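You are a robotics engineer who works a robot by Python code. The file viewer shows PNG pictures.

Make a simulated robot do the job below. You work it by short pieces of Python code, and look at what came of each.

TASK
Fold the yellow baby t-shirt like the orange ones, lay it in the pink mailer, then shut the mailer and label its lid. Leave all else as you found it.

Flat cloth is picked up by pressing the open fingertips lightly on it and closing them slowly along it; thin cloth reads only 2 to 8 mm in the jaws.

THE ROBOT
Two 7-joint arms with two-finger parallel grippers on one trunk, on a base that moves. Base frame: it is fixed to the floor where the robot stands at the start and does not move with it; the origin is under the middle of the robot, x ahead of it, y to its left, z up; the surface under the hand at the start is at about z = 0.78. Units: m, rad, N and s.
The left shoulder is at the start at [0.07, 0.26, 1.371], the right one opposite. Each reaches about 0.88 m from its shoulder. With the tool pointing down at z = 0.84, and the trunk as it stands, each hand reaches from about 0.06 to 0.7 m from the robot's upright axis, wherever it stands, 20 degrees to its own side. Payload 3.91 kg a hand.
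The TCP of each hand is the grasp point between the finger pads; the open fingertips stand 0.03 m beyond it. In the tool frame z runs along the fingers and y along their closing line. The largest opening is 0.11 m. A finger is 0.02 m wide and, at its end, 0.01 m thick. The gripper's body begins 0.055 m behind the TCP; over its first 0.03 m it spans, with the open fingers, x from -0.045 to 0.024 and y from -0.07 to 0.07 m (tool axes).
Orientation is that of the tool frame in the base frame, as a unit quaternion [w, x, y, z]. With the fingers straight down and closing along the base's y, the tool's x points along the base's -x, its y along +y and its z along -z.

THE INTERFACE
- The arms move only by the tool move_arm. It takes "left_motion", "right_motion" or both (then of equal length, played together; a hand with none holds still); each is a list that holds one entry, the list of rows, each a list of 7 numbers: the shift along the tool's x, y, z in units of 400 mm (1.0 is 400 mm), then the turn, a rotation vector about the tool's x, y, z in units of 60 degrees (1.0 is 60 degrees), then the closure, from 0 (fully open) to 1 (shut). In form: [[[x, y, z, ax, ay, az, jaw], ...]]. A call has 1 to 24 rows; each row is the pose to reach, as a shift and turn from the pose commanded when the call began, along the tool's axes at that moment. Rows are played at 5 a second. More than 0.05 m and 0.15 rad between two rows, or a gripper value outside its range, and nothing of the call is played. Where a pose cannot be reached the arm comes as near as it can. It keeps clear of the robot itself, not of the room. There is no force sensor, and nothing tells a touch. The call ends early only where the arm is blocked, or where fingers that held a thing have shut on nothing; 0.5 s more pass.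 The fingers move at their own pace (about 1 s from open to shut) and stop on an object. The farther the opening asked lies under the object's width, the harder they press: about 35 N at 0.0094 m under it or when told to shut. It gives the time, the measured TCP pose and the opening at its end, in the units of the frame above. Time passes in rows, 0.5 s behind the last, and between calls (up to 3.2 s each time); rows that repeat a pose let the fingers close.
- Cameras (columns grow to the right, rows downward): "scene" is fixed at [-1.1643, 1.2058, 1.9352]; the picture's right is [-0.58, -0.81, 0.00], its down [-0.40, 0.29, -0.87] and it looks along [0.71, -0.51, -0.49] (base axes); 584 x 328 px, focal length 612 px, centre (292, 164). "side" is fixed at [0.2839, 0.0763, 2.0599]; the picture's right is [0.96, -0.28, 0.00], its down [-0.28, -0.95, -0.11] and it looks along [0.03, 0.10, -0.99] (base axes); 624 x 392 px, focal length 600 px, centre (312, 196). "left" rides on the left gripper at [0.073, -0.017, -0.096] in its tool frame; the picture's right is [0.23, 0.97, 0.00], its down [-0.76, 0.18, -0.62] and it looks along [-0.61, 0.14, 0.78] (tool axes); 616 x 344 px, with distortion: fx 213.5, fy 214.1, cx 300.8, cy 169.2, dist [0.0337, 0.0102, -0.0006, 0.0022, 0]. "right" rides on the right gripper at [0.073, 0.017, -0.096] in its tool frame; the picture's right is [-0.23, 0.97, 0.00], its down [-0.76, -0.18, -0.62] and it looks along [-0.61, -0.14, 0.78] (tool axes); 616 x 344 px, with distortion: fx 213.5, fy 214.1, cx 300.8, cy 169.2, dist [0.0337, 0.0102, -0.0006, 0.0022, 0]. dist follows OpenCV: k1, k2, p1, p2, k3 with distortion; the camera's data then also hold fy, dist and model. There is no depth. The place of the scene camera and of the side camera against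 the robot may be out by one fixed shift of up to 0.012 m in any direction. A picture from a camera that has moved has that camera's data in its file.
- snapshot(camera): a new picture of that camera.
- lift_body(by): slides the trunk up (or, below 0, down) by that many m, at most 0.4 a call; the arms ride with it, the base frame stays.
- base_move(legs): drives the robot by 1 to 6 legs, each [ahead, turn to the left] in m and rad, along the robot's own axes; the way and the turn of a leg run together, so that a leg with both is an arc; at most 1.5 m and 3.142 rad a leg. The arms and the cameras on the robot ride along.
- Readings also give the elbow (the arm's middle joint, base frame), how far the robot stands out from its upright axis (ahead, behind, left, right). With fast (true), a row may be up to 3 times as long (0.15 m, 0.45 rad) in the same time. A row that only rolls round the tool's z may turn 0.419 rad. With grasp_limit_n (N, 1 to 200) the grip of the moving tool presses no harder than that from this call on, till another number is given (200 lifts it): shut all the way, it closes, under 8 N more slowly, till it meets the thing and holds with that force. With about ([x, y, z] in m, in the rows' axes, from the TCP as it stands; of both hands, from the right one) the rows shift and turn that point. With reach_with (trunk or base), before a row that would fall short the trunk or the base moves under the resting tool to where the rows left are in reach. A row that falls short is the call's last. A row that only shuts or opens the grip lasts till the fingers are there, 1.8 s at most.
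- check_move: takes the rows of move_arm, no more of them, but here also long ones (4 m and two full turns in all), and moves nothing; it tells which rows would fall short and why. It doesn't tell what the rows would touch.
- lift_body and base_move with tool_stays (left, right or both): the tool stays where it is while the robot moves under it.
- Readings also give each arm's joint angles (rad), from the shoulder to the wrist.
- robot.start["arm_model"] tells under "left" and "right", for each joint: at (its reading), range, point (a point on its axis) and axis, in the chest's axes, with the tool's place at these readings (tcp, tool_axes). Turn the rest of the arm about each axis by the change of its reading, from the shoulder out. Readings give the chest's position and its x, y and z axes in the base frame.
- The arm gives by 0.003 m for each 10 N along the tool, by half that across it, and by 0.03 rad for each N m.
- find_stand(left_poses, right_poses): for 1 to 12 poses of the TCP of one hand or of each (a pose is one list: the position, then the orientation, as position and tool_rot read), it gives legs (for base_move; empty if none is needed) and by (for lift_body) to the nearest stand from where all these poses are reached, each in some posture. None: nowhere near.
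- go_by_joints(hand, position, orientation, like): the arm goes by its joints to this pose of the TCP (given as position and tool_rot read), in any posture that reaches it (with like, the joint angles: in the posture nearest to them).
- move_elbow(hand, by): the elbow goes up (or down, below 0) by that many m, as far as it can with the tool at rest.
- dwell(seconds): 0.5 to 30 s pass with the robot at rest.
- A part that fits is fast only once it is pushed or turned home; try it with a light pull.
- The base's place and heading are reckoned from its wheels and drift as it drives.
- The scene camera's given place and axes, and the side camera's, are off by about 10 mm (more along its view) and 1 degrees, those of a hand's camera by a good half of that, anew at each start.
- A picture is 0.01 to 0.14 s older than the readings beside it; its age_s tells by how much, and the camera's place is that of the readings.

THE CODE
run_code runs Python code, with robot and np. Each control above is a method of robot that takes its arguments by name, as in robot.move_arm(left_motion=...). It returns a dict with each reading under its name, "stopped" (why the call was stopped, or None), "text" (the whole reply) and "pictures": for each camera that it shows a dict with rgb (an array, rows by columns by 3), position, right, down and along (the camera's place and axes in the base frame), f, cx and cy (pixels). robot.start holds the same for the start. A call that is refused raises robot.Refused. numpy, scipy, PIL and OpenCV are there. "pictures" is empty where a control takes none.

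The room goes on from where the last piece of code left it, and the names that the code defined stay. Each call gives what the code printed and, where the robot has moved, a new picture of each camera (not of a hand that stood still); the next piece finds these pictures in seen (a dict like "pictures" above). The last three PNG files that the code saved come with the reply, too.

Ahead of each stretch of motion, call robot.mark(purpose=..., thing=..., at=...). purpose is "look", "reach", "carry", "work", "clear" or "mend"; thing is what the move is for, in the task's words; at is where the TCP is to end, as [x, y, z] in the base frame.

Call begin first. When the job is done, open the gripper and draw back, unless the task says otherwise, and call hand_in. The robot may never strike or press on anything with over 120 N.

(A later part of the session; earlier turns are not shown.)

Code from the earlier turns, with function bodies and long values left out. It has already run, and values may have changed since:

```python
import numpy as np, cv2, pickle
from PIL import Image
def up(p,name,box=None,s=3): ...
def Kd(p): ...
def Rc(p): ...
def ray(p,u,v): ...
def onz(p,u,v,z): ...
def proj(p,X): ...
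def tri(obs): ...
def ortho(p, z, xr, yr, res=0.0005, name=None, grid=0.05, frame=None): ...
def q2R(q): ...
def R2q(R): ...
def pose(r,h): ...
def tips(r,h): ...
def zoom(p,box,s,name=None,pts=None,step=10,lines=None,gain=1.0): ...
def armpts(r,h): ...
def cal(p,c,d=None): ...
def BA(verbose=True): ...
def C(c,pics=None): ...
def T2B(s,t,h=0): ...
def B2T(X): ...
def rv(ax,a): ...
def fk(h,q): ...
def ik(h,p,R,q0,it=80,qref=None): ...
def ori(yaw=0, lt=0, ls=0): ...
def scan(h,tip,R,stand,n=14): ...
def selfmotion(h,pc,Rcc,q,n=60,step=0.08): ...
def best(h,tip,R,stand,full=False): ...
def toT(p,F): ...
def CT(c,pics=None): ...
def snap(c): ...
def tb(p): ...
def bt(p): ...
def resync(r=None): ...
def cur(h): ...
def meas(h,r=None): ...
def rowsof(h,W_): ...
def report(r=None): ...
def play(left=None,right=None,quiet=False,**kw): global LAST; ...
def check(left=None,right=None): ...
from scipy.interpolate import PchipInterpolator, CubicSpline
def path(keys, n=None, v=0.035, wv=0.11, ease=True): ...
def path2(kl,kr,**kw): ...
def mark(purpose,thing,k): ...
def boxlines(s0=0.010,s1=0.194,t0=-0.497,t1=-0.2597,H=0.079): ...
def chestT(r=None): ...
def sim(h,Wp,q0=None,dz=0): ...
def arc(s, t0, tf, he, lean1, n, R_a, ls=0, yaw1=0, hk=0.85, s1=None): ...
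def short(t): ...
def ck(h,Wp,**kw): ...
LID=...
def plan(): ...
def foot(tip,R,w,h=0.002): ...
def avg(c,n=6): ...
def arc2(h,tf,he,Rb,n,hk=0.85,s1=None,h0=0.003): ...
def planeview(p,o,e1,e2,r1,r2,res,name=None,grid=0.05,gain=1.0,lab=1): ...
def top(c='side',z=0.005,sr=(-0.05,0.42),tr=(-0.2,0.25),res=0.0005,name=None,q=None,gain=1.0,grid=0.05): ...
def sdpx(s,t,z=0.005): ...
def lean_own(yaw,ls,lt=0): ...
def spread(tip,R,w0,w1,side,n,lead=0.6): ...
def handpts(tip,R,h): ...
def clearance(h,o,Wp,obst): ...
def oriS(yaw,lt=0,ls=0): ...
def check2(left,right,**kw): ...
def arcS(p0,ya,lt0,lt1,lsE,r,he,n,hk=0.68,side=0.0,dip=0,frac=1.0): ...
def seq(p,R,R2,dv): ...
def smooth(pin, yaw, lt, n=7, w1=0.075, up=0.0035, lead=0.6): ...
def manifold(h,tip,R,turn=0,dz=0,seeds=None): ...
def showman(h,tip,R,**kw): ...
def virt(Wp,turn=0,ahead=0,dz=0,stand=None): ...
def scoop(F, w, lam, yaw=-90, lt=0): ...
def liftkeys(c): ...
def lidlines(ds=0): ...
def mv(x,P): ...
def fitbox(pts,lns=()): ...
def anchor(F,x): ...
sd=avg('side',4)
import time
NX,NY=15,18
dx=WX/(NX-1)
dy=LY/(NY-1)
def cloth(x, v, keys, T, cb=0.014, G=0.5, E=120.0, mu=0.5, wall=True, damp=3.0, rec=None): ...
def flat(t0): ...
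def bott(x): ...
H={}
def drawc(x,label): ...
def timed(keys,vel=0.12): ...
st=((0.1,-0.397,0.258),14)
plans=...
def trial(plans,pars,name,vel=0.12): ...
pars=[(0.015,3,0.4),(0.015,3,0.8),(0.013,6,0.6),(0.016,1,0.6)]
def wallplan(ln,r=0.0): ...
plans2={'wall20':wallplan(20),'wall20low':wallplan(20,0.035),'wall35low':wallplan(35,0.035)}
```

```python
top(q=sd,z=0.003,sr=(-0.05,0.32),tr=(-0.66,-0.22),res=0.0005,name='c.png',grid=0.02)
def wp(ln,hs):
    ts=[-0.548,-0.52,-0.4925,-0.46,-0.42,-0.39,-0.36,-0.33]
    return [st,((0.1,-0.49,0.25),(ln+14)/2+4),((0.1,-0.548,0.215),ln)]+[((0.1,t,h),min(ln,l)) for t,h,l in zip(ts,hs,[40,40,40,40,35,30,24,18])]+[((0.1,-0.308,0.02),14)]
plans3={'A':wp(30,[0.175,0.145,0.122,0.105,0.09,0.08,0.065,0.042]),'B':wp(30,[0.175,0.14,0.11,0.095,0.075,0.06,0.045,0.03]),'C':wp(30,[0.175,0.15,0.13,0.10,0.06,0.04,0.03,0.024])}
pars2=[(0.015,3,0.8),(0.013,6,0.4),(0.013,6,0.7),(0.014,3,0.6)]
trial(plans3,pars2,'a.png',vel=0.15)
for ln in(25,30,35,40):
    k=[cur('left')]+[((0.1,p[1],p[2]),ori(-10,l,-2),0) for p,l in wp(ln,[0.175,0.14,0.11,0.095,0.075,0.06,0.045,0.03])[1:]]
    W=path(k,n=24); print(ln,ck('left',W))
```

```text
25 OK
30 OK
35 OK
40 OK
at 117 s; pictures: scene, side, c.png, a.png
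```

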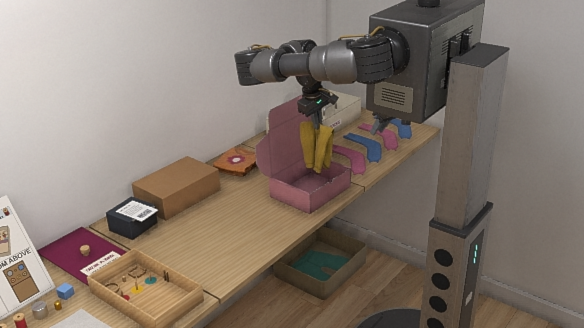

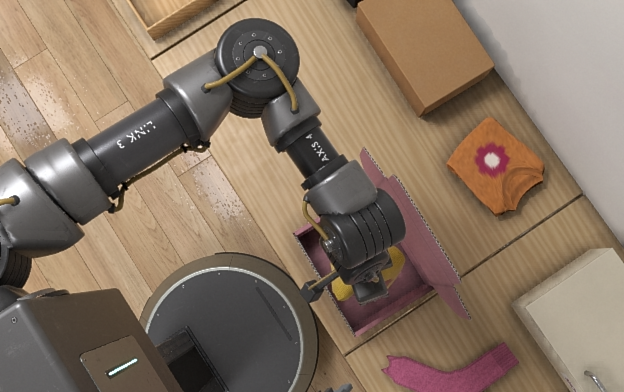

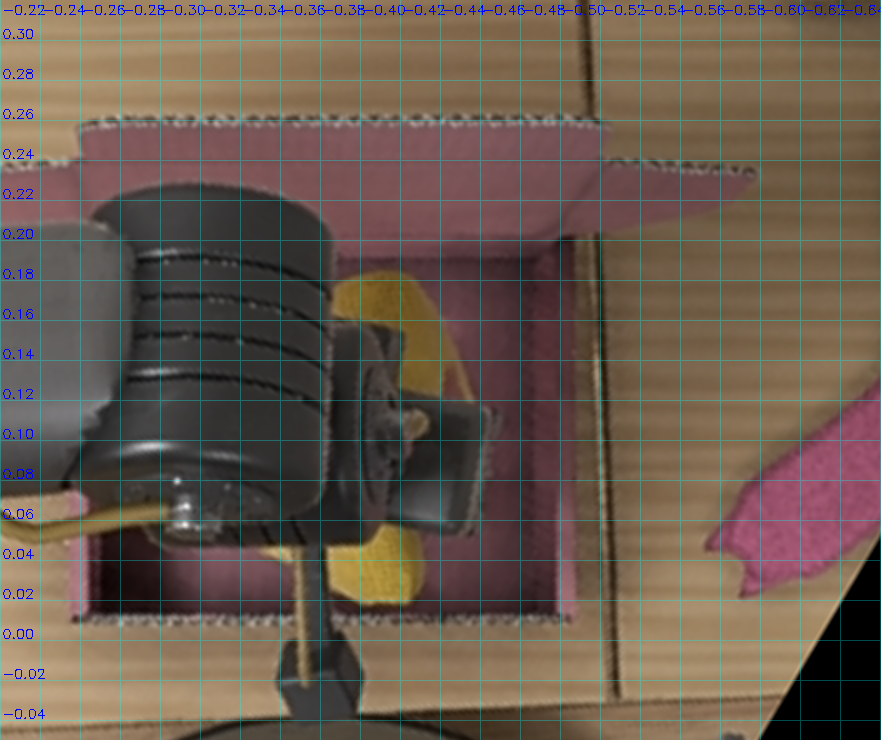

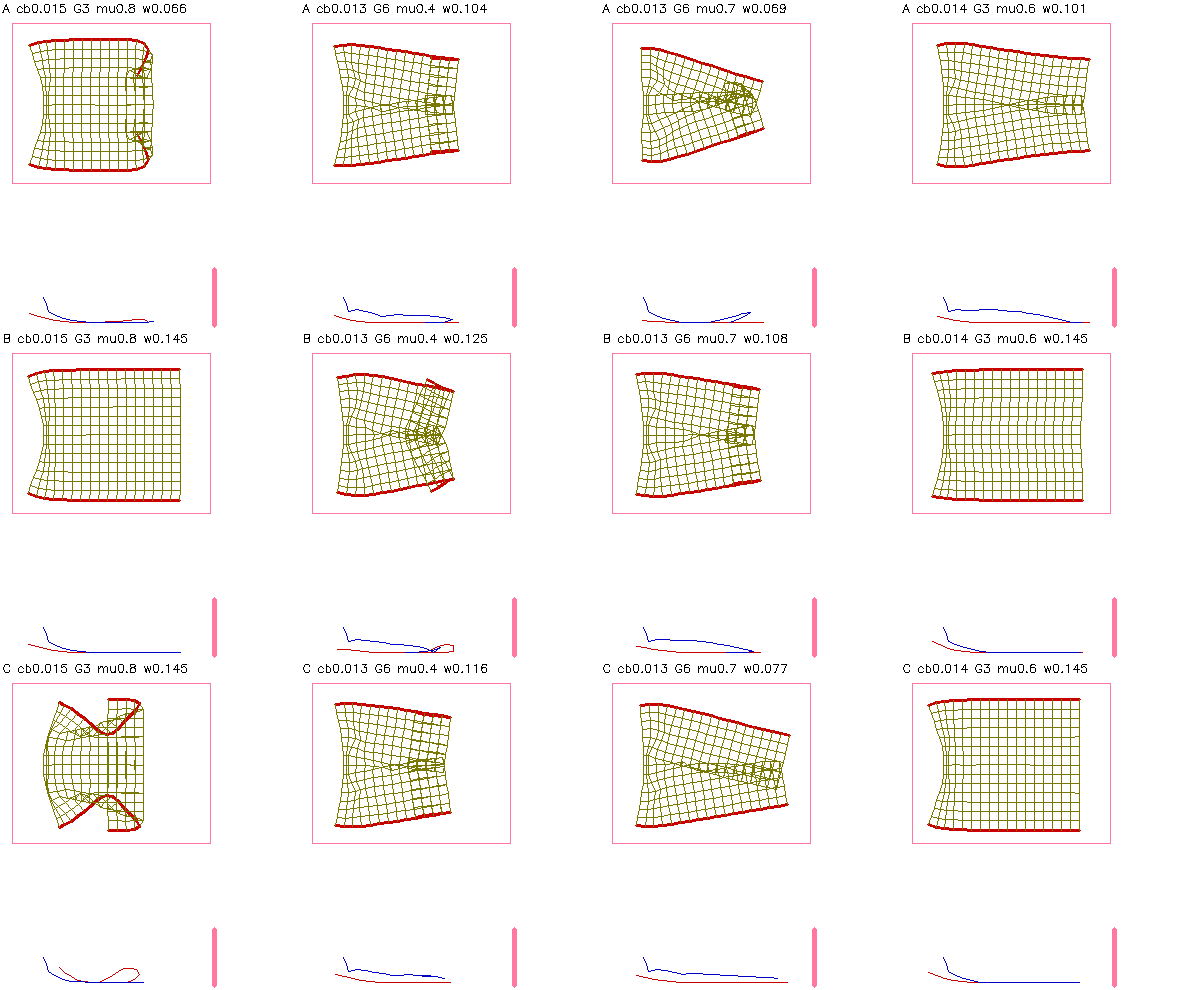

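```python
import os
print(os.cpu_count())
f32=np.float32
def clothB(x,PP,cb,G,mu,E=80.,damp=3.0,dt=4e-4):
    # x: (3,NX,NY,B); PP: (n,4,B)
    x=x.astype(f32); v=np.zeros_like(x); B=(9.81*cb**3).astype(f32); G=G.astype(f32); mu=mu.astype(f32)
    Bs=np.ones((NX-2,NY,1),f32); Bs[:,:2]=12; Bl=np.ones((NX,NY-2,1),f32); Bl[[0,-1]]=4
    Bs=Bs*B/f32(dx**4); Bl=Bl*B/f32(dy**4); d0=f32(np.hypot(dx,dy)); Gk=G/f32(dx*dy); c0=NX//2; PP=PP.astype(f32)
    nr=lambda a:np.sqrt(a[0]*a[0]+a[1]*a[1]+a[2]*a[2])
    offs=np.array([-dx,0,dx],f32)[:,None]
    for p in PP:
        F=np.zeros_like(x); F[2]=-9.81
        a=x[:,1:]-x[:,:-1]; fa=a*(f32(E/dx)*(f32(1/dx)-1/nr(a))); m=Bs*(a[:,1:]-a[:,:-1]); fa[:,:-1]-=m; fa[:,1:]+=m; F[:,:-1]+=fa; F[:,1:]-=fa
        b=x[:,:,1:]-x[:,:,:-1]; fb=b*(f32(E/dy)*(f32(1/dy)-1/nr(b))); m=Bl*(b[:,:,1:]-b[:,:,:-1]); fb[:,:,:-1]-=m; fb[:,:,1:]+=m; F[:,:,:-1]+=fb; F[:,:,1:]-=fb
        c=x[:,1:,1:]-x[:,:-1,:-1]; c*=Gk*(1-d0/nr(c)); F[:,:-1,:-1]+=c; F[:,1:,1:]-=c
        c=x[:,1:,:-1]-x[:,:-1,1:]; c*=Gk*(1-d0/nr(c)); F[:,:-1,1:]+=c; F[:,1:,:-1]-=c
        v=(v+F*f32(dt))*f32(1-damp*dt); dd=v*f32(dt); y=x[1]+dd[1]+f32(0.4925); z=x[2]+dd[2]
        pen=np.maximum(f32(0.004)-z,0); qz=np.maximum(z-f32(0.073),0); lq=np.sqrt(y*y+qz*qz)+f32(1e-9); p2=f32(0.009)-lq; u=p2>pen
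        ny=np.where(u,y/lq,f32(0)); nz=np.where(u,qz/lq,f32(1)); pen=np.maximum(pen,p2)
        dd[1]+=pen*ny; dd[2]+=pen*nz; dn=dd[1]*ny+dd[2]*nz; tg=dd.copy(); tg[1]-=dn*ny; tg[2]-=dn*nz
        dd-=tg*np.minimum(1,mu*pen/(nr(tg)+f32(1e-12))); v=dd/f32(dt); x+=dd
        sn,cs=np.sin(np.radians(p[3])),np.cos(np.radians(p[3]))
        for j in range(3):
            x[0,c0-1:c0+2,j]=p[0]+offs; x[1,c0-1:c0+2,j]=p[1]+sn*f32((2-j)*dy); x[2,c0-1:c0+2,j]=p[2]+cs*f32((2-j)*dy); v[:,c0-1:c0+2,j]=0
    return x
def hang(cb,G):
    if (cb,G) not in H: H[cb,G]=cloth(flat(-0.3),np.zeros((NX,NY,3)),[(0,(0.1,-0.3,0.004),90),(0.6,(0.1,-0.33,0.07),40),(1.6,(0.1,-0.397,0.258),14),(1.7,(0.1,-0.397,0.258),14)],2.6,cb=cb,G=G,wall=False,damp=6)[0]
    return H[cb,G]
from scipy.ndimage import uniform_filter1d
def runB(keyl,pars,dt=4e-4):
    T=max(k[-1][0] for k in keyl)+0.6; tt=np.arange(0,T,dt); PP=[];X=[];pr=[]
    for k in keyl:
        tk=np.array([a[0] for a in k]); P=PchipInterpolator(tk,np.array([list(a[1])+[a[2]] for a in k]))(np.minimum(tt,tk[-1])); P=uniform_filter1d(P,int(0.25/dt),axis=0,mode='nearest')
        for cb,G,mu in pars:
            x0=hang(cb,G)+np.array(k[0][1])-st[0]+np.random.randn(NX,NY,3)*5e-5; PP.append(P); X.append(x0); pr.append((cb,G,mu))
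    pr=np.array(pr); x=clothB(np.ascontiguousarray(np.transpose(X,(3,1,2,0))),np.transpose(PP,(1,2,0)),pr[:,0],pr[:,1],pr[:,2])
    x=np.transpose(x,(3,1,2,0)).astype(float); e=[]
    for a in x:
        A=a[:,4:,:2].reshape(-1,2); Bm=flat(0)[:,4:,:2].reshape(-1,2); A=A-A.mean(0); Bm=Bm-Bm.mean(0); U,_,Vt=np.linalg.svd(Bm.T@A); Rr=U@np.diag([1,np.linalg.det(U@Vt)])@Vt; e.append(np.linalg.norm(Bm@Rr-A,axis=1).mean())
    return np.array(e).reshape(len(keyl),len(pars))*1000,x.reshape(len(keyl),len(pars),NX,NY,3)
parsB=[(0.015,3,0.4),(0.015,3,0.8),(0.014,3,0.6),(0.016,1,0.6),(0.014,10,0.5),(0.016,1.5,0.9)]
rng=np.random.default_rng(0)
def wallk(z):
    h1,h2,h3,h4,v1,v2,ln=z
    P=[((0.1,-0.548,0.2),14),((0.1,-0.548,0.178),ln),((0.1,-0.52,(0.178+h1)/2-0.005),ln),((0.1,-0.4925,h1),ln),((0.1,-0.44,h2),ln),((0.1,-0.39,h3),min(ln,30)),((0.1,-0.345,h4),20),((0.1,-0.305,0.02),14)]
    t=0.0; o=[(0,)+P[0],(0.5,)+P[1]]; t=0.5
    for i in range(2,len(P)):
        t+=np.linalg.norm(np.subtract(P[i][0],P[i-1][0]))/(v1 if i<=5 else v2); o.append((t,)+P[i])
    return o
Z=[]
for i in range(20):
    h1=rng.uniform(0.10,0.15); h2=h1-rng.uniform(0.0,0.04); h3=max(h2-rng.uniform(-0.01,0.04),0.045); h4=max(h3-rng.uniform(0.0,0.045),0.03)
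    Z.append((h1,h2,h3,h4,rng.uniform(0.1,0.22),rng.uniform(0.08,0.3),rng.uniform(24,40)))
t0=time.time(); e,xs=runB([wallk(z) for z in Z],parsB); print(time.time()-t0)
for i in np.argsort(e.mean(1)): print(np.round(Z[i],3),e[i].round(0),e[i].mean().round(1))
```

```text
2
10.746994018554688
[ 0.129  0.117  0.093  0.084  0.213  0.16  25.688] [0. 0. 2. 0. 0. 0.] 0.6
[ 0.144  0.112  0.098  0.087  0.196  0.283 28.258] [ 0.  0.  0.  0. 17.  1.] 3.1
[ 0.136  0.115  0.078  0.041  0.1    0.269 24.537] [ 0.  0.  5.  1. 13.  1.] 3.4
[ 0.134  0.108  0.084  0.066  0.116  0.239 32.406] [ 0. 28.  0.  0.  0.  0.] 5.0
[ 0.13   0.116  0.107  0.067  0.127  0.217 25.344] [ 0. 13. 17.  0.  0.  1.] 5.2
[ 0.128  0.116  0.106  0.069  0.175  0.291 29.91 ] [ 0. 10.  0.  0. 18.  5.] 5.5
[ 0.136  0.129  0.096  0.072  0.136  0.173 24.453] [ 0. 13. 18.  0.  0.  0.] 5.5
[ 0.123  0.091  0.089  0.087  0.149  0.124 25.452] [17.  0. 19.  1.  0.  1.] 6.4
[ 0.142  0.11   0.108  0.069  0.107  0.154 26.404] [18.  1. 18.  0.  0.  1.] 6.4
[ 0.15   0.112  0.099  0.065  0.16   0.196 36.573] [17. 23.  0.  0.  0.  0.] 6.9
[ 0.127  0.109  0.073  0.071  0.188  0.215 24.454] [19.  0.  0.  0. 19.  7.] 7.7
[ 0.131  0.094  0.082  0.039  0.16   0.174 33.923] [ 0.  1. 21.  2. 12. 11.] 8.0
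[ 0.103  0.09   0.078  0.035  0.167  0.137 27.867] [13.  1. 20.  3.  0. 20.] 9.6
[ 0.116  0.096  0.062  0.03   0.143  0.206 29.15 ] [ 0. 36.  0.  2. 18. 20.] 12.6
[ 0.132  0.121  0.129  0.128  0.198  0.281 33.706] [13. 18.  5.  3. 22. 18.] 13.2
[ 0.136  0.135  0.107  0.084  0.211  0.095 37.461] [19. 27.  1.  1. 26. 15.] 14.9
[1.2100e-01 9.1000e-02 6.6000e-02 3.0000e-02 1.1400e-01 2.4000e-01
 3.8839e+01] [ 0. 24. 28.  1. 13. 28.] 15.8
[ 0.144  0.135  0.139  0.126  0.17   0.202 36.955] [13. 22. 37.  3. 11. 19.] 17.6
[1.0600e-01 7.9000e-02 5.7000e-02 3.0000e-02 1.4600e-01 2.9900e-01
 3.9693e+01] [ 0. 40. 10. 20.  0. 45.] 19.2
[ 0.148  0.148  0.115  0.07   0.215  0.113 39.562] [19. 31. 31.  1. 33. 13.] 21.2
at 117 s; pictures: none, as the robot has not moved
```

```python
np.set_printoptions(suppress=True,linewidth=160)
for t_ in(-0.548,-0.535):
    for ln in(14,17,20,23):
        k=[cur('left'),((0.1,-0.49,0.25),ori(-10,ln,-2),0),((0.1,t_,0.215),ori(-10,ln,-2),0),((0.1,t_,0.178),ori(-10,ln,-2),0)]
        print(t_,ln,ck('left',path(k,n=12))[:150])
def wallk(z):
    h1,h2,h3,h4,v1,v2,ln,l2=z
    P=[((0.1,-0.548,0.2),14),((0.1,-0.548,0.178),ln),((0.1,-0.52,(0.178+h1)/2-0.005),ln),((0.1,-0.4925,h1),(ln+l2)/2),((0.1,-0.44,h2),l2),((0.1,-0.39,h3),l2),((0.1,-0.345,h4),(l2+14)/2),((0.1,-0.305,0.02),14)]
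    o=[(0,)+P[0],(0.5,)+P[1]]; t=0.5
    for i in range(2,len(P)):
        t+=np.linalg.norm(np.subtract(P[i][0],P[i-1][0]))/(v1 if i<=5 else v2); o.append((t,)+P[i])
    return o
mu_=np.array([0.132,0.113,0.09,0.07,0.17,0.2,22,16]); sg=np.array([0.01,0.01,0.01,0.014,0.04,0.04,1,7])
for it in range(3):
    Z=mu_+sg*rng.standard_normal((30,8)); Z[:,4:6]=np.clip(Z[:,4:6],0.08,0.23)
    e,xs=runB([wallk(z) for z in Z],parsB); o=np.argsort(e.mean(1)); print('mean',e.mean().round(1),'ok frac',(e<4).mean().round(2))
    mu_=Z[o[:9]].mean(0); sg=0.5*sg+0.5*Z[o[:9]].std(0); print(mu_.round(3),sg.round(3),e[o[:9]].mean().round(1))
```

```text
-0.548 14 OK
-0.548 17 OK
-0.548 20 OK
-0.548 23 OK
-0.535 14 OK
-0.535 17 OK
-0.535 20 OK
-0.535 23 OK
mean 6.4 ok frac 0.63
[ 0.137  0.106  0.098  0.069  0.162  0.201 21.815 15.575] [0.008 0.01  0.012 0.013 0.04  0.032 1.183 5.388] 2.5
mean 4.0 ok frac 0.77
[ 0.14   0.1    0.099  0.07   0.157  0.208 21.704 16.704] [0.007 0.009 0.012 0.012 0.044 0.032 0.941 5.139] 1.2
mean 4.2 ok frac 0.77
[ 0.141  0.103  0.095  0.078  0.169  0.203 21.5   16.276] [0.007 0.008 0.011 0.013 0.04  0.032 0.802 4.412] 1.1
at 117 s; pictures: scene, side
```

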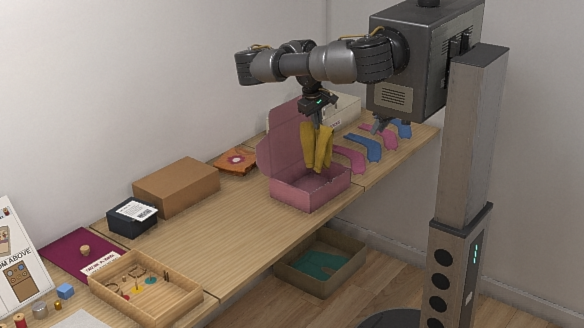

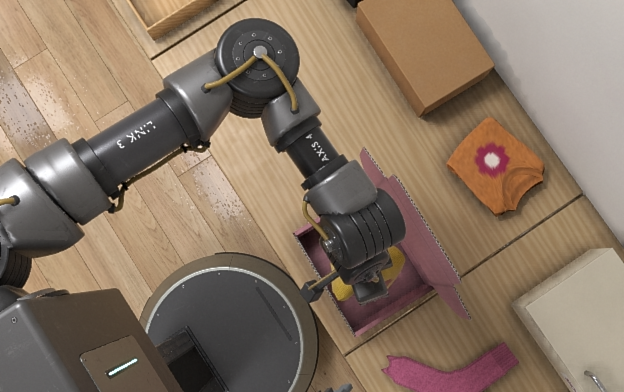

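```python
for ln,l2 in[(14,14),(18,16),(22,16),(10,10)]:
    Z=np.array([0.14,0.103,0.095,0.075,0.165,0.2,ln,l2])+np.array([0.004,0.004,0.004,0.005,0.02,0.02,0.5,0.5])*rng.standard_normal((8,8))
    e,xs=runB([wallk(z) for z in Z],parsB); print(ln,l2,'mean',e.mean(0).round(1),'ok frac',(e<4).mean().round(2),'ends t',xs[:,:,:,-1,1].mean().round(3))
for ln in(14,18,22):
    k=[cur('left'),((0.097,-0.49,0.25),ori(-10,ln,-2),0),((0.099,-0.548,0.215),ori(-10,ln,-2),0)]+[(p,ori(-10,l,-2),0) for _,p,l in wallk([0.14,0.103,0.095,0.075,0.165,0.2,ln,15])[1:]]
    W=path(k,n=24); o=sim('left',W); print(ln,ck('left',W),'ik err',max(a[1] for a in o),'margin',np.round([a[3] for a in o],2).min()); print(clearance('left',o,W,LID).min(0).round(3), o[8][0].round(2), o[8][2].round(2).tolist())
```

```text
14 14 mean [0.3 0.3 7.2 0.3 0.2 0.3] ok frac 0.94 ends t -0.443
18 16 mean [ 4.8  4.  13.6  0.4  3.5  0.5] ok frac 0.75 ends t -0.442
22 16 mean [13.8  0.2 13.9  0.4  2.5  0.4] ok frac 0.73 ends t -0.443
10 10 mean [0.3 0.3 4.9 2.9 0.2 0.3] ok frac 0.94 ends t -0.441
14 OK ik err 0.00019928539468168255 margin 0.07
[0.036 0.047] [ 1.28 -0.25 -1.73  1.23 -1.14 -0.23  2.78] [[-0.29, -0.21, 0.65], [-0.29, -0.14, 0.65], [-0.18, -0.16, 0.61], [0.06, -0.25, 0.54], [0.11, -0.47, 0.49], [0.09, -0.49, 0.42], [0.09, -0.51, 0.37]]
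18 OK ik err 0.0001912946257110629 margin 0.08
[0.035 0.047] [ 1.26 -0.2  -1.7   1.29 -1.09 -0.26  2.75] [[-0.29, -0.21, 0.65], [-0.29, -0.14, 0.65], [-0.18, -0.16, 0.61], [0.06, -0.23, 0.53], [0.11, -0.45, 0.49], [0.09, -0.48, 0.42], [0.09, -0.5, 0.36]]
22 OK ik err 0.00016858968796989505 margin 0.08
[0.035 0.047] [ 1.23 -0.14 -1.68  1.35 -1.03 -0.28  2.71] [[-0.29, -0.21, 0.65], [-0.29, -0.14, 0.65], [-0.18, -0.15, 0.61], [0.06, -0.21, 0.52], [0.11, -0.43, 0.48], [0.09, -0.47, 0.41], [0.09, -0.49, 0.36]]
at 117 s; pictures: scene, side
```

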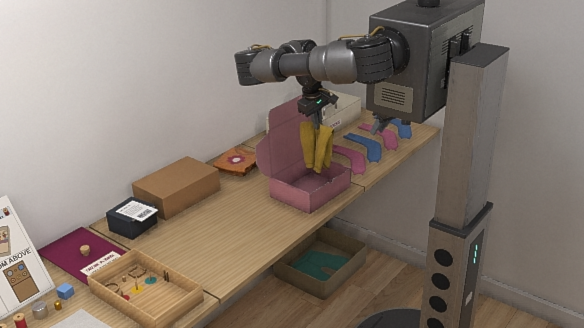

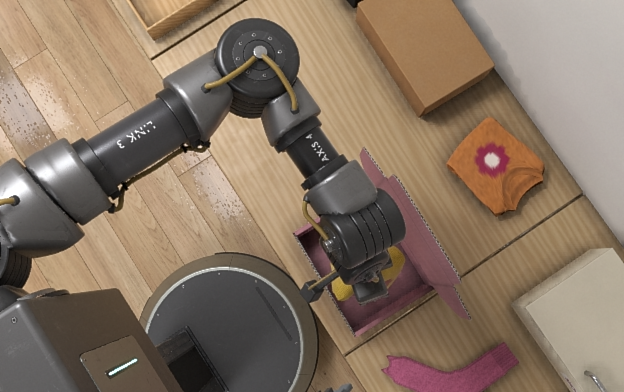

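```python
RL=ori(-10,14,-3)
k=[cur('left'),((0.095,-0.48,0.25),RL,0),((0.099,-0.542,0.215),RL,0),((0.1,-0.548,0.178),RL,0),((0.1,-0.522,0.154),RL,0),((0.1,-0.4925,0.139),RL,0),((0.1,-0.445,0.105),RL,0)]
W=path(k,n=15); print(ck('left',W)); print(np.round([w[0] for w in W],3))
mark('carry','folded yellow t-shirt',((0.1,-0.305,0.02),RL,0))
r=play(left=W)
```

```text
OK
[[ 0.083 -0.41   0.258]
 [ 0.086 -0.426  0.257]
 [ 0.09  -0.446  0.255]
 [ 0.094 -0.467  0.252]
 [ 0.096 -0.49   0.248]
 [ 0.097 -0.517  0.237]
 [ 0.099 -0.538  0.221]
 [ 0.1   -0.546  0.199]
 [ 0.1   -0.547  0.173]
 [ 0.1   -0.525  0.156]
 [ 0.1   -0.504  0.145]
 [ 0.1   -0.484  0.134]
 [ 0.1   -0.468  0.123]
 [ 0.1   -0.455  0.113]
 [ 0.1   -0.445  0.105]]
left tip [ 0.0999 -0.4455  0.1053] err [-0.1 -0.5  0.3] rot 0.2 w 0.0048 elbow [ 0.05 -0.15  0.47] q [ 1.1   0.   -1.79  1.33 -0.97 -0.36  2.56]
right tip [-0.0489 -0.5617  0.2144] err [ 0.6 -0.  -0.2] rot 0.1 w 0.0312 elbow [-0.21 -0.85  0.33] q [ 0.12  0.62 -1.09  2.51 -0.29 -1.83  1.67]
t 121.3 chest h 0.646 stopped None
at 121 s; pictures: scene, left, side
```

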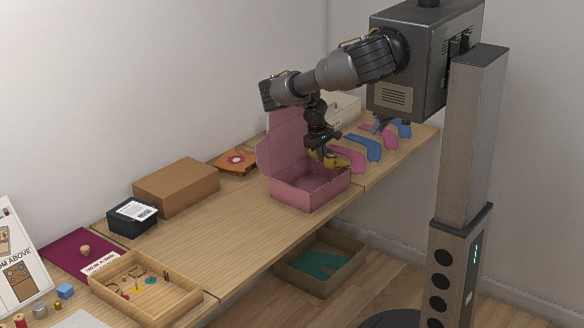

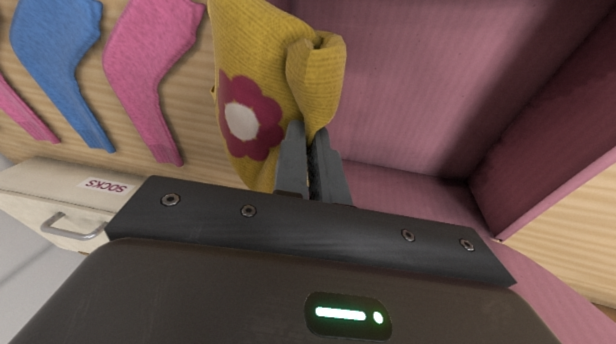

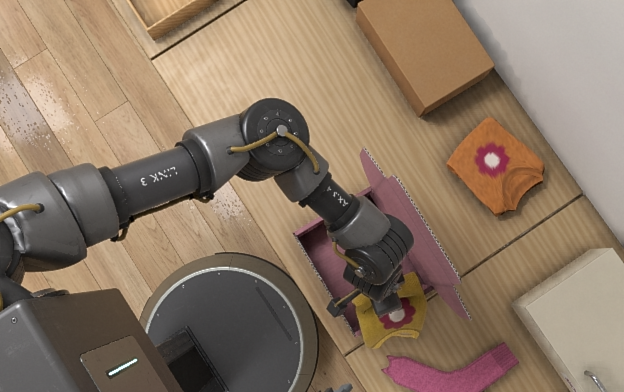

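```python
sd=avg('side',4); sc=avg('scene',4); rc=snap('right')
top(q=sd,z=0.085,sr=(-0.02,0.23),tr=(-0.6,-0.36),res=0.0003,name='a.png',grid=0.02,gain=1.3)
zoom(rc,(250,0,616,220),3.4,'b.png',gain=1.2)
zoom(sc,(285,120,365,200),10,'c.png',gain=1.3)
```

```text
at 122 s; pictures: a.png, b.png, c.png
```

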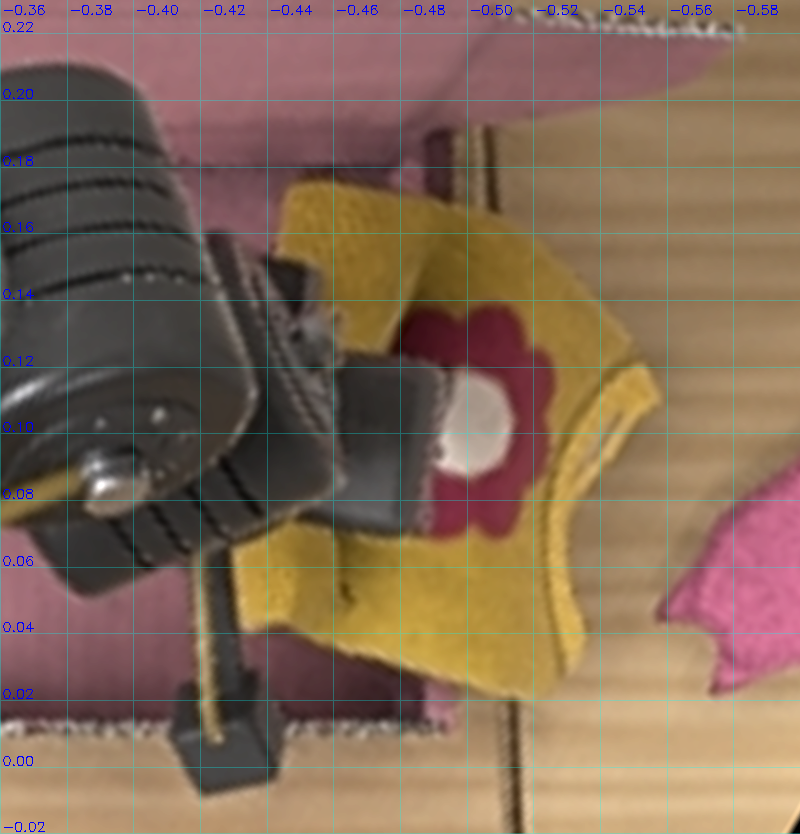

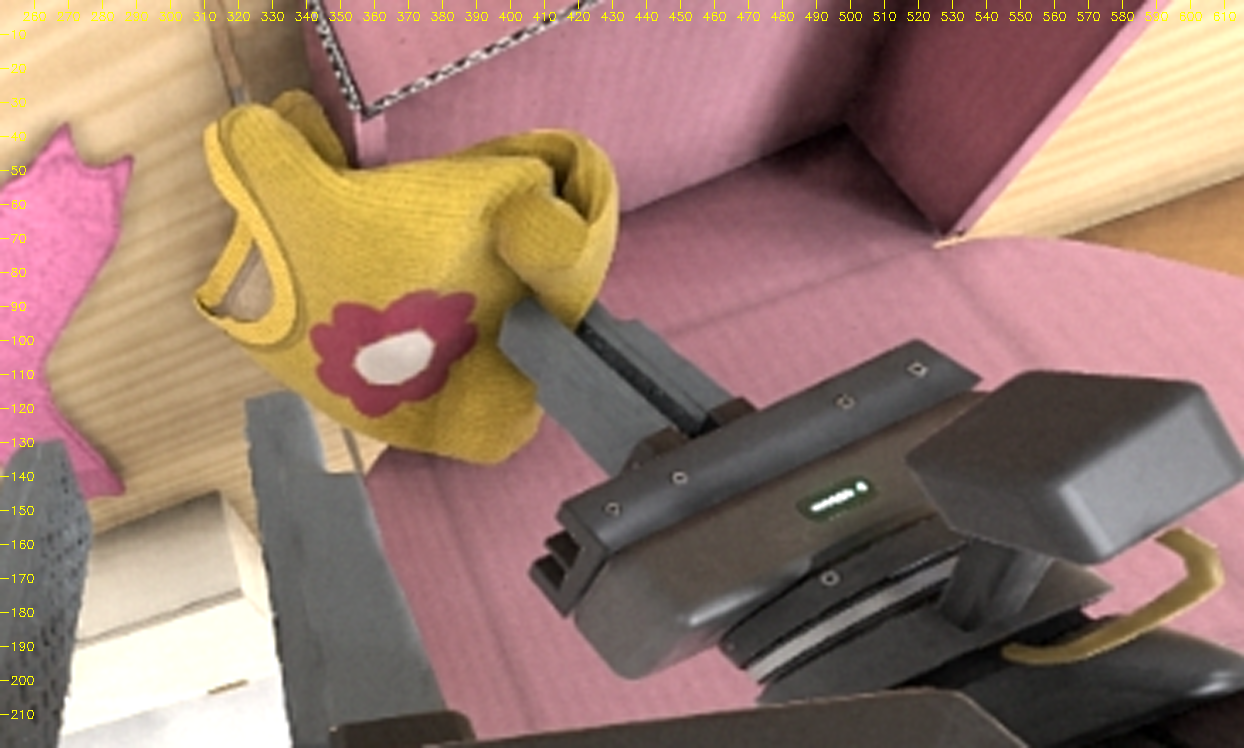

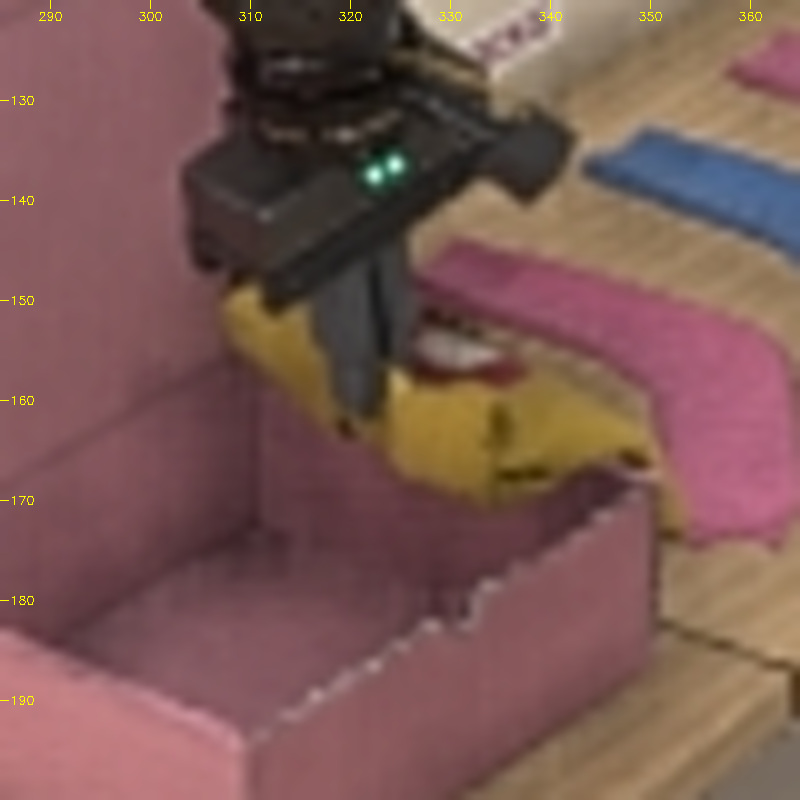

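```python
W=[((0.100,-0.421,0.099),ori(-6,14,-3),0),((0.100,-0.387,0.094),ori(-2,14,-2),0),((0.099,-0.352,0.079),ori(0,14,-1),0),((0.098,-0.324,0.05),ori(0,14,0),0),((0.098,-0.309,0.027),ori(0,14,0),0),((0.098,-0.306,0.021),ori(0,14,0),0)]
o=sim('left',W); print(ck('left',W),np.round([a[3] for a in o],2),clearance('left',o,W,LID).min(0).round(3))
if ck('left',W)=='OK': r=play(left=W)
```

```text
OK [0.41 0.38 0.41 0.51 0.58 0.59] [0.031 0.05 ]
left tip [ 0.0984 -0.3068  0.0215] err [ 0.4 -0.8  0.5] rot 0.1 w 0.0048 elbow [ 0.01 -0.05  0.43] q [ 0.98  0.27 -1.83  1.27 -0.8  -0.27  2.41]
right tip [-0.0491 -0.5618  0.2144] err [ 0.5 -0.2 -0.2] rot 0.1 w 0.0312 elbow [-0.21 -0.86  0.33] q [ 0.12  0.62 -1.09  2.51 -0.29 -1.83  1.67]
t 123.4 chest h 0.646 stopped None
at 123 s; pictures: scene, left, side
```

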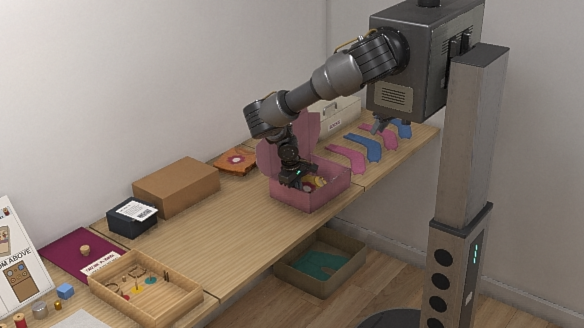

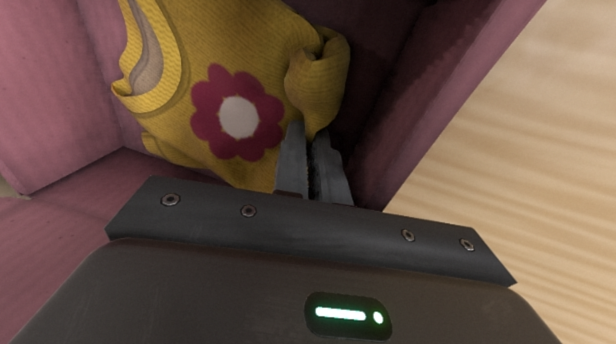

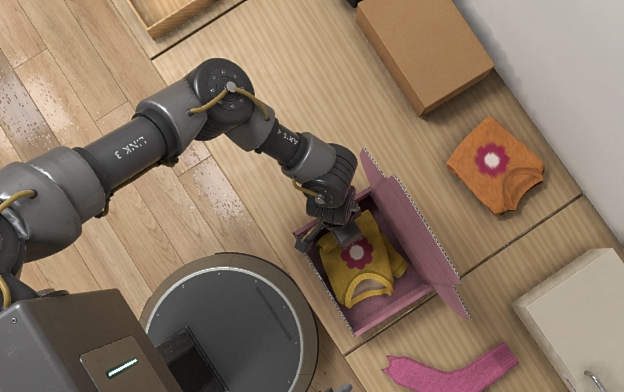

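```python
sd=avg('side',8); rc=avg('right',3); lc=avg('left',4)
top(q=sd,z=0.012,sr=(-0.01,0.21),tr=(-0.51,-0.25),res=0.00025,name='a.png',grid=0.02,gain=1.8)
zoom(lc,(80,0,400,220),3.8,'b.png',gain=1.6)
zoom(rc,(330,0,616,150),4.2,'c.png',gain=1.3)
```

```text
at 123 s; pictures: a.png, b.png, c.png
```

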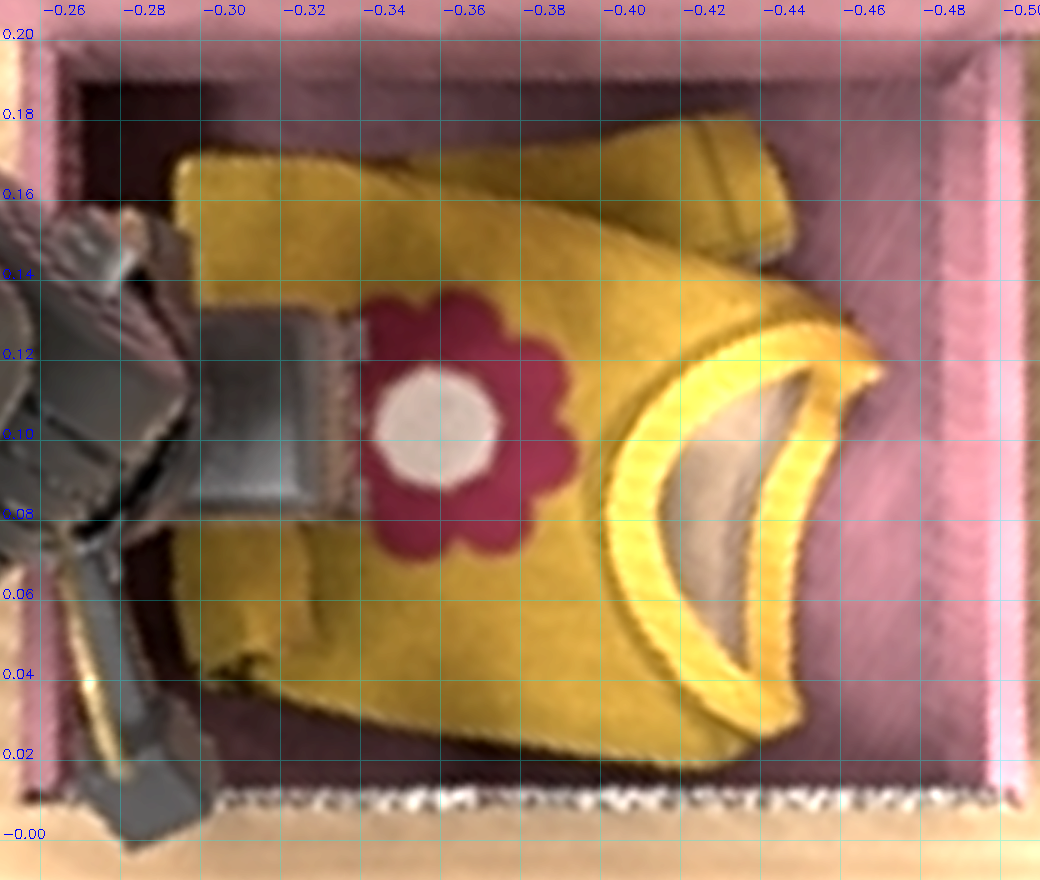

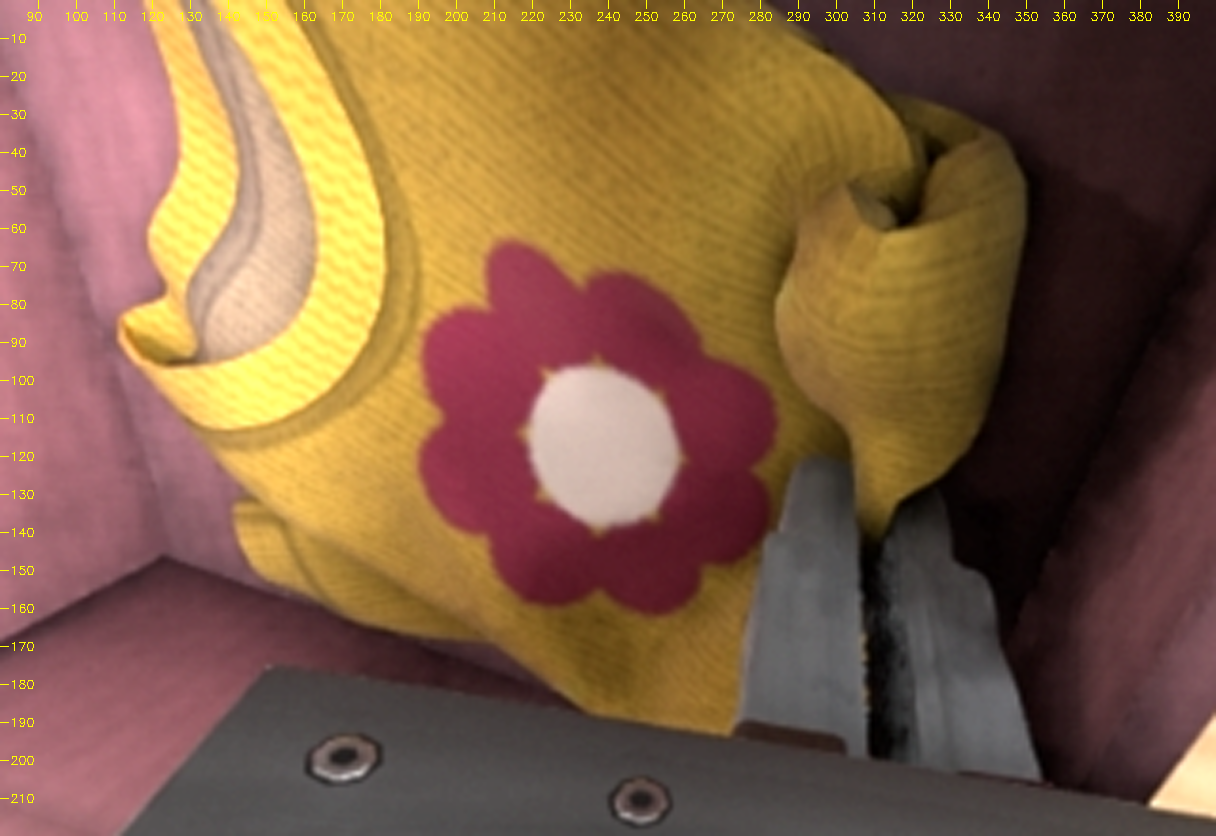

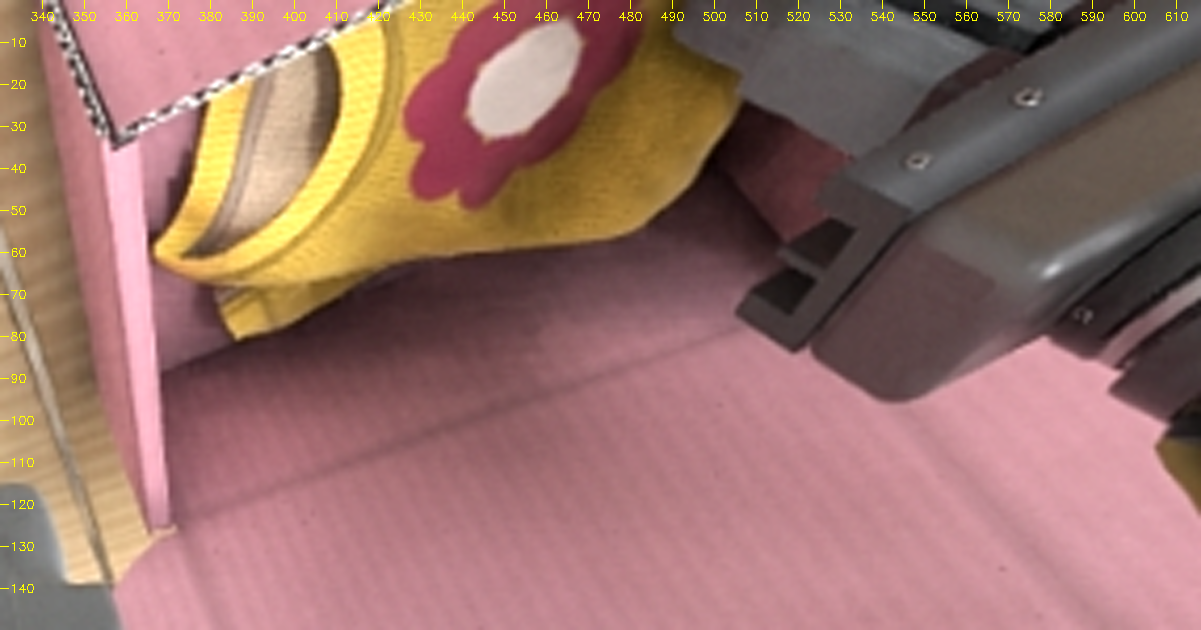

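```python
k=[cur('left'),((0.098,-0.308,0.021),ori(0,8,0),0.016),((0.098,-0.309,0.024),ori(0,4,0),0.03),((0.098,-0.309,0.045),ori(0,3,0),0.032),((0.098,-0.315,0.085),ori(0,5,0),0.032)]
W=[k[1],k[2],k[2]]+path(k[2:],n=4)
o=sim('left',W); print(ck('left',W),np.round([a[3] for a in o],2),clearance('left',o,W,LID).min(0).round(3))
mark('clear','folded yellow t-shirt',W[-1])
if ck('left',W)=='OK': r=play(left=W)
```

```text
OK [0.52 0.47 0.47 0.43 0.38 0.35 0.32] [0.02 0.05]
left tip [ 0.0986 -0.3156  0.0855] err [ 0.6 -0.6  0.5] rot 0.3 w 0.0328 elbow [ 0.04 -0.08  0.47] q [ 1.1   0.2  -1.79  1.41 -1.1  -0.37  2.68]
right tip [-0.0489 -0.5618  0.2144] err [ 0.6 -0.1 -0.2] rot 0.1 w 0.0312 elbow [-0.21 -0.86  0.33] q [ 0.12  0.62 -1.09  2.51 -0.29 -1.83  1.67]
t 125.3 chest h 0.646 stopped None
at 125 s; pictures: scene, left, side
```

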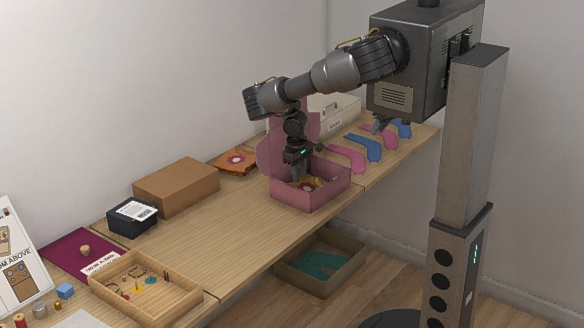

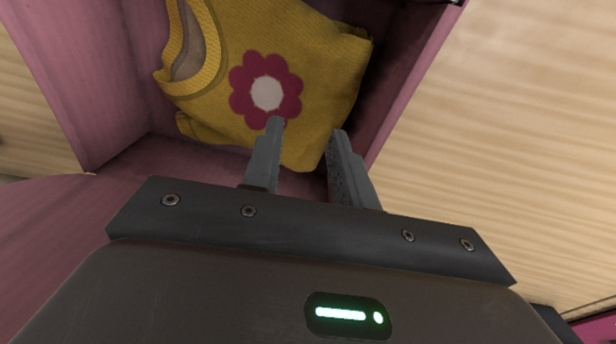

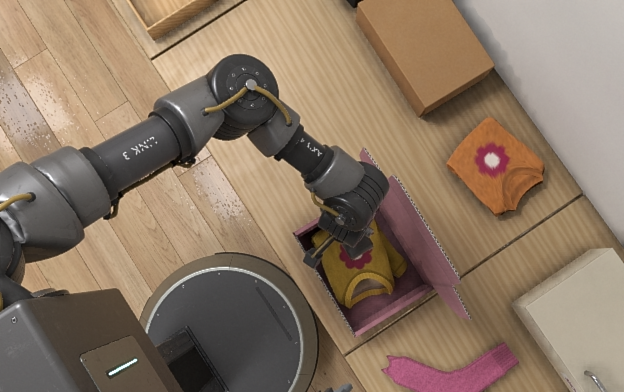

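```python
lc_prev=lc
sd=avg('side',8); rc=avg('right',3); lc=avg('left',4)
a=top(q=sd,z=0.012,sr=(-0.01,0.21),tr=(-0.51,-0.25),res=0.0004,grid=0.02,gain=1.8)
b=top(q=lc,z=0.012,sr=(-0.01,0.21),tr=(-0.51,-0.25),res=0.0004,grid=0.02,gain=1.6)
Image.fromarray(np.hstack([a,b])).save('a.png')
zoom(lc,(130,0,400,190),4.6,'b.png',gain=1.7)
zoom(rc,(350,0,480,100),9,'c.png',gain=1.3)
```

```text
at 125 s; pictures: a.png, b.png, c.png
```

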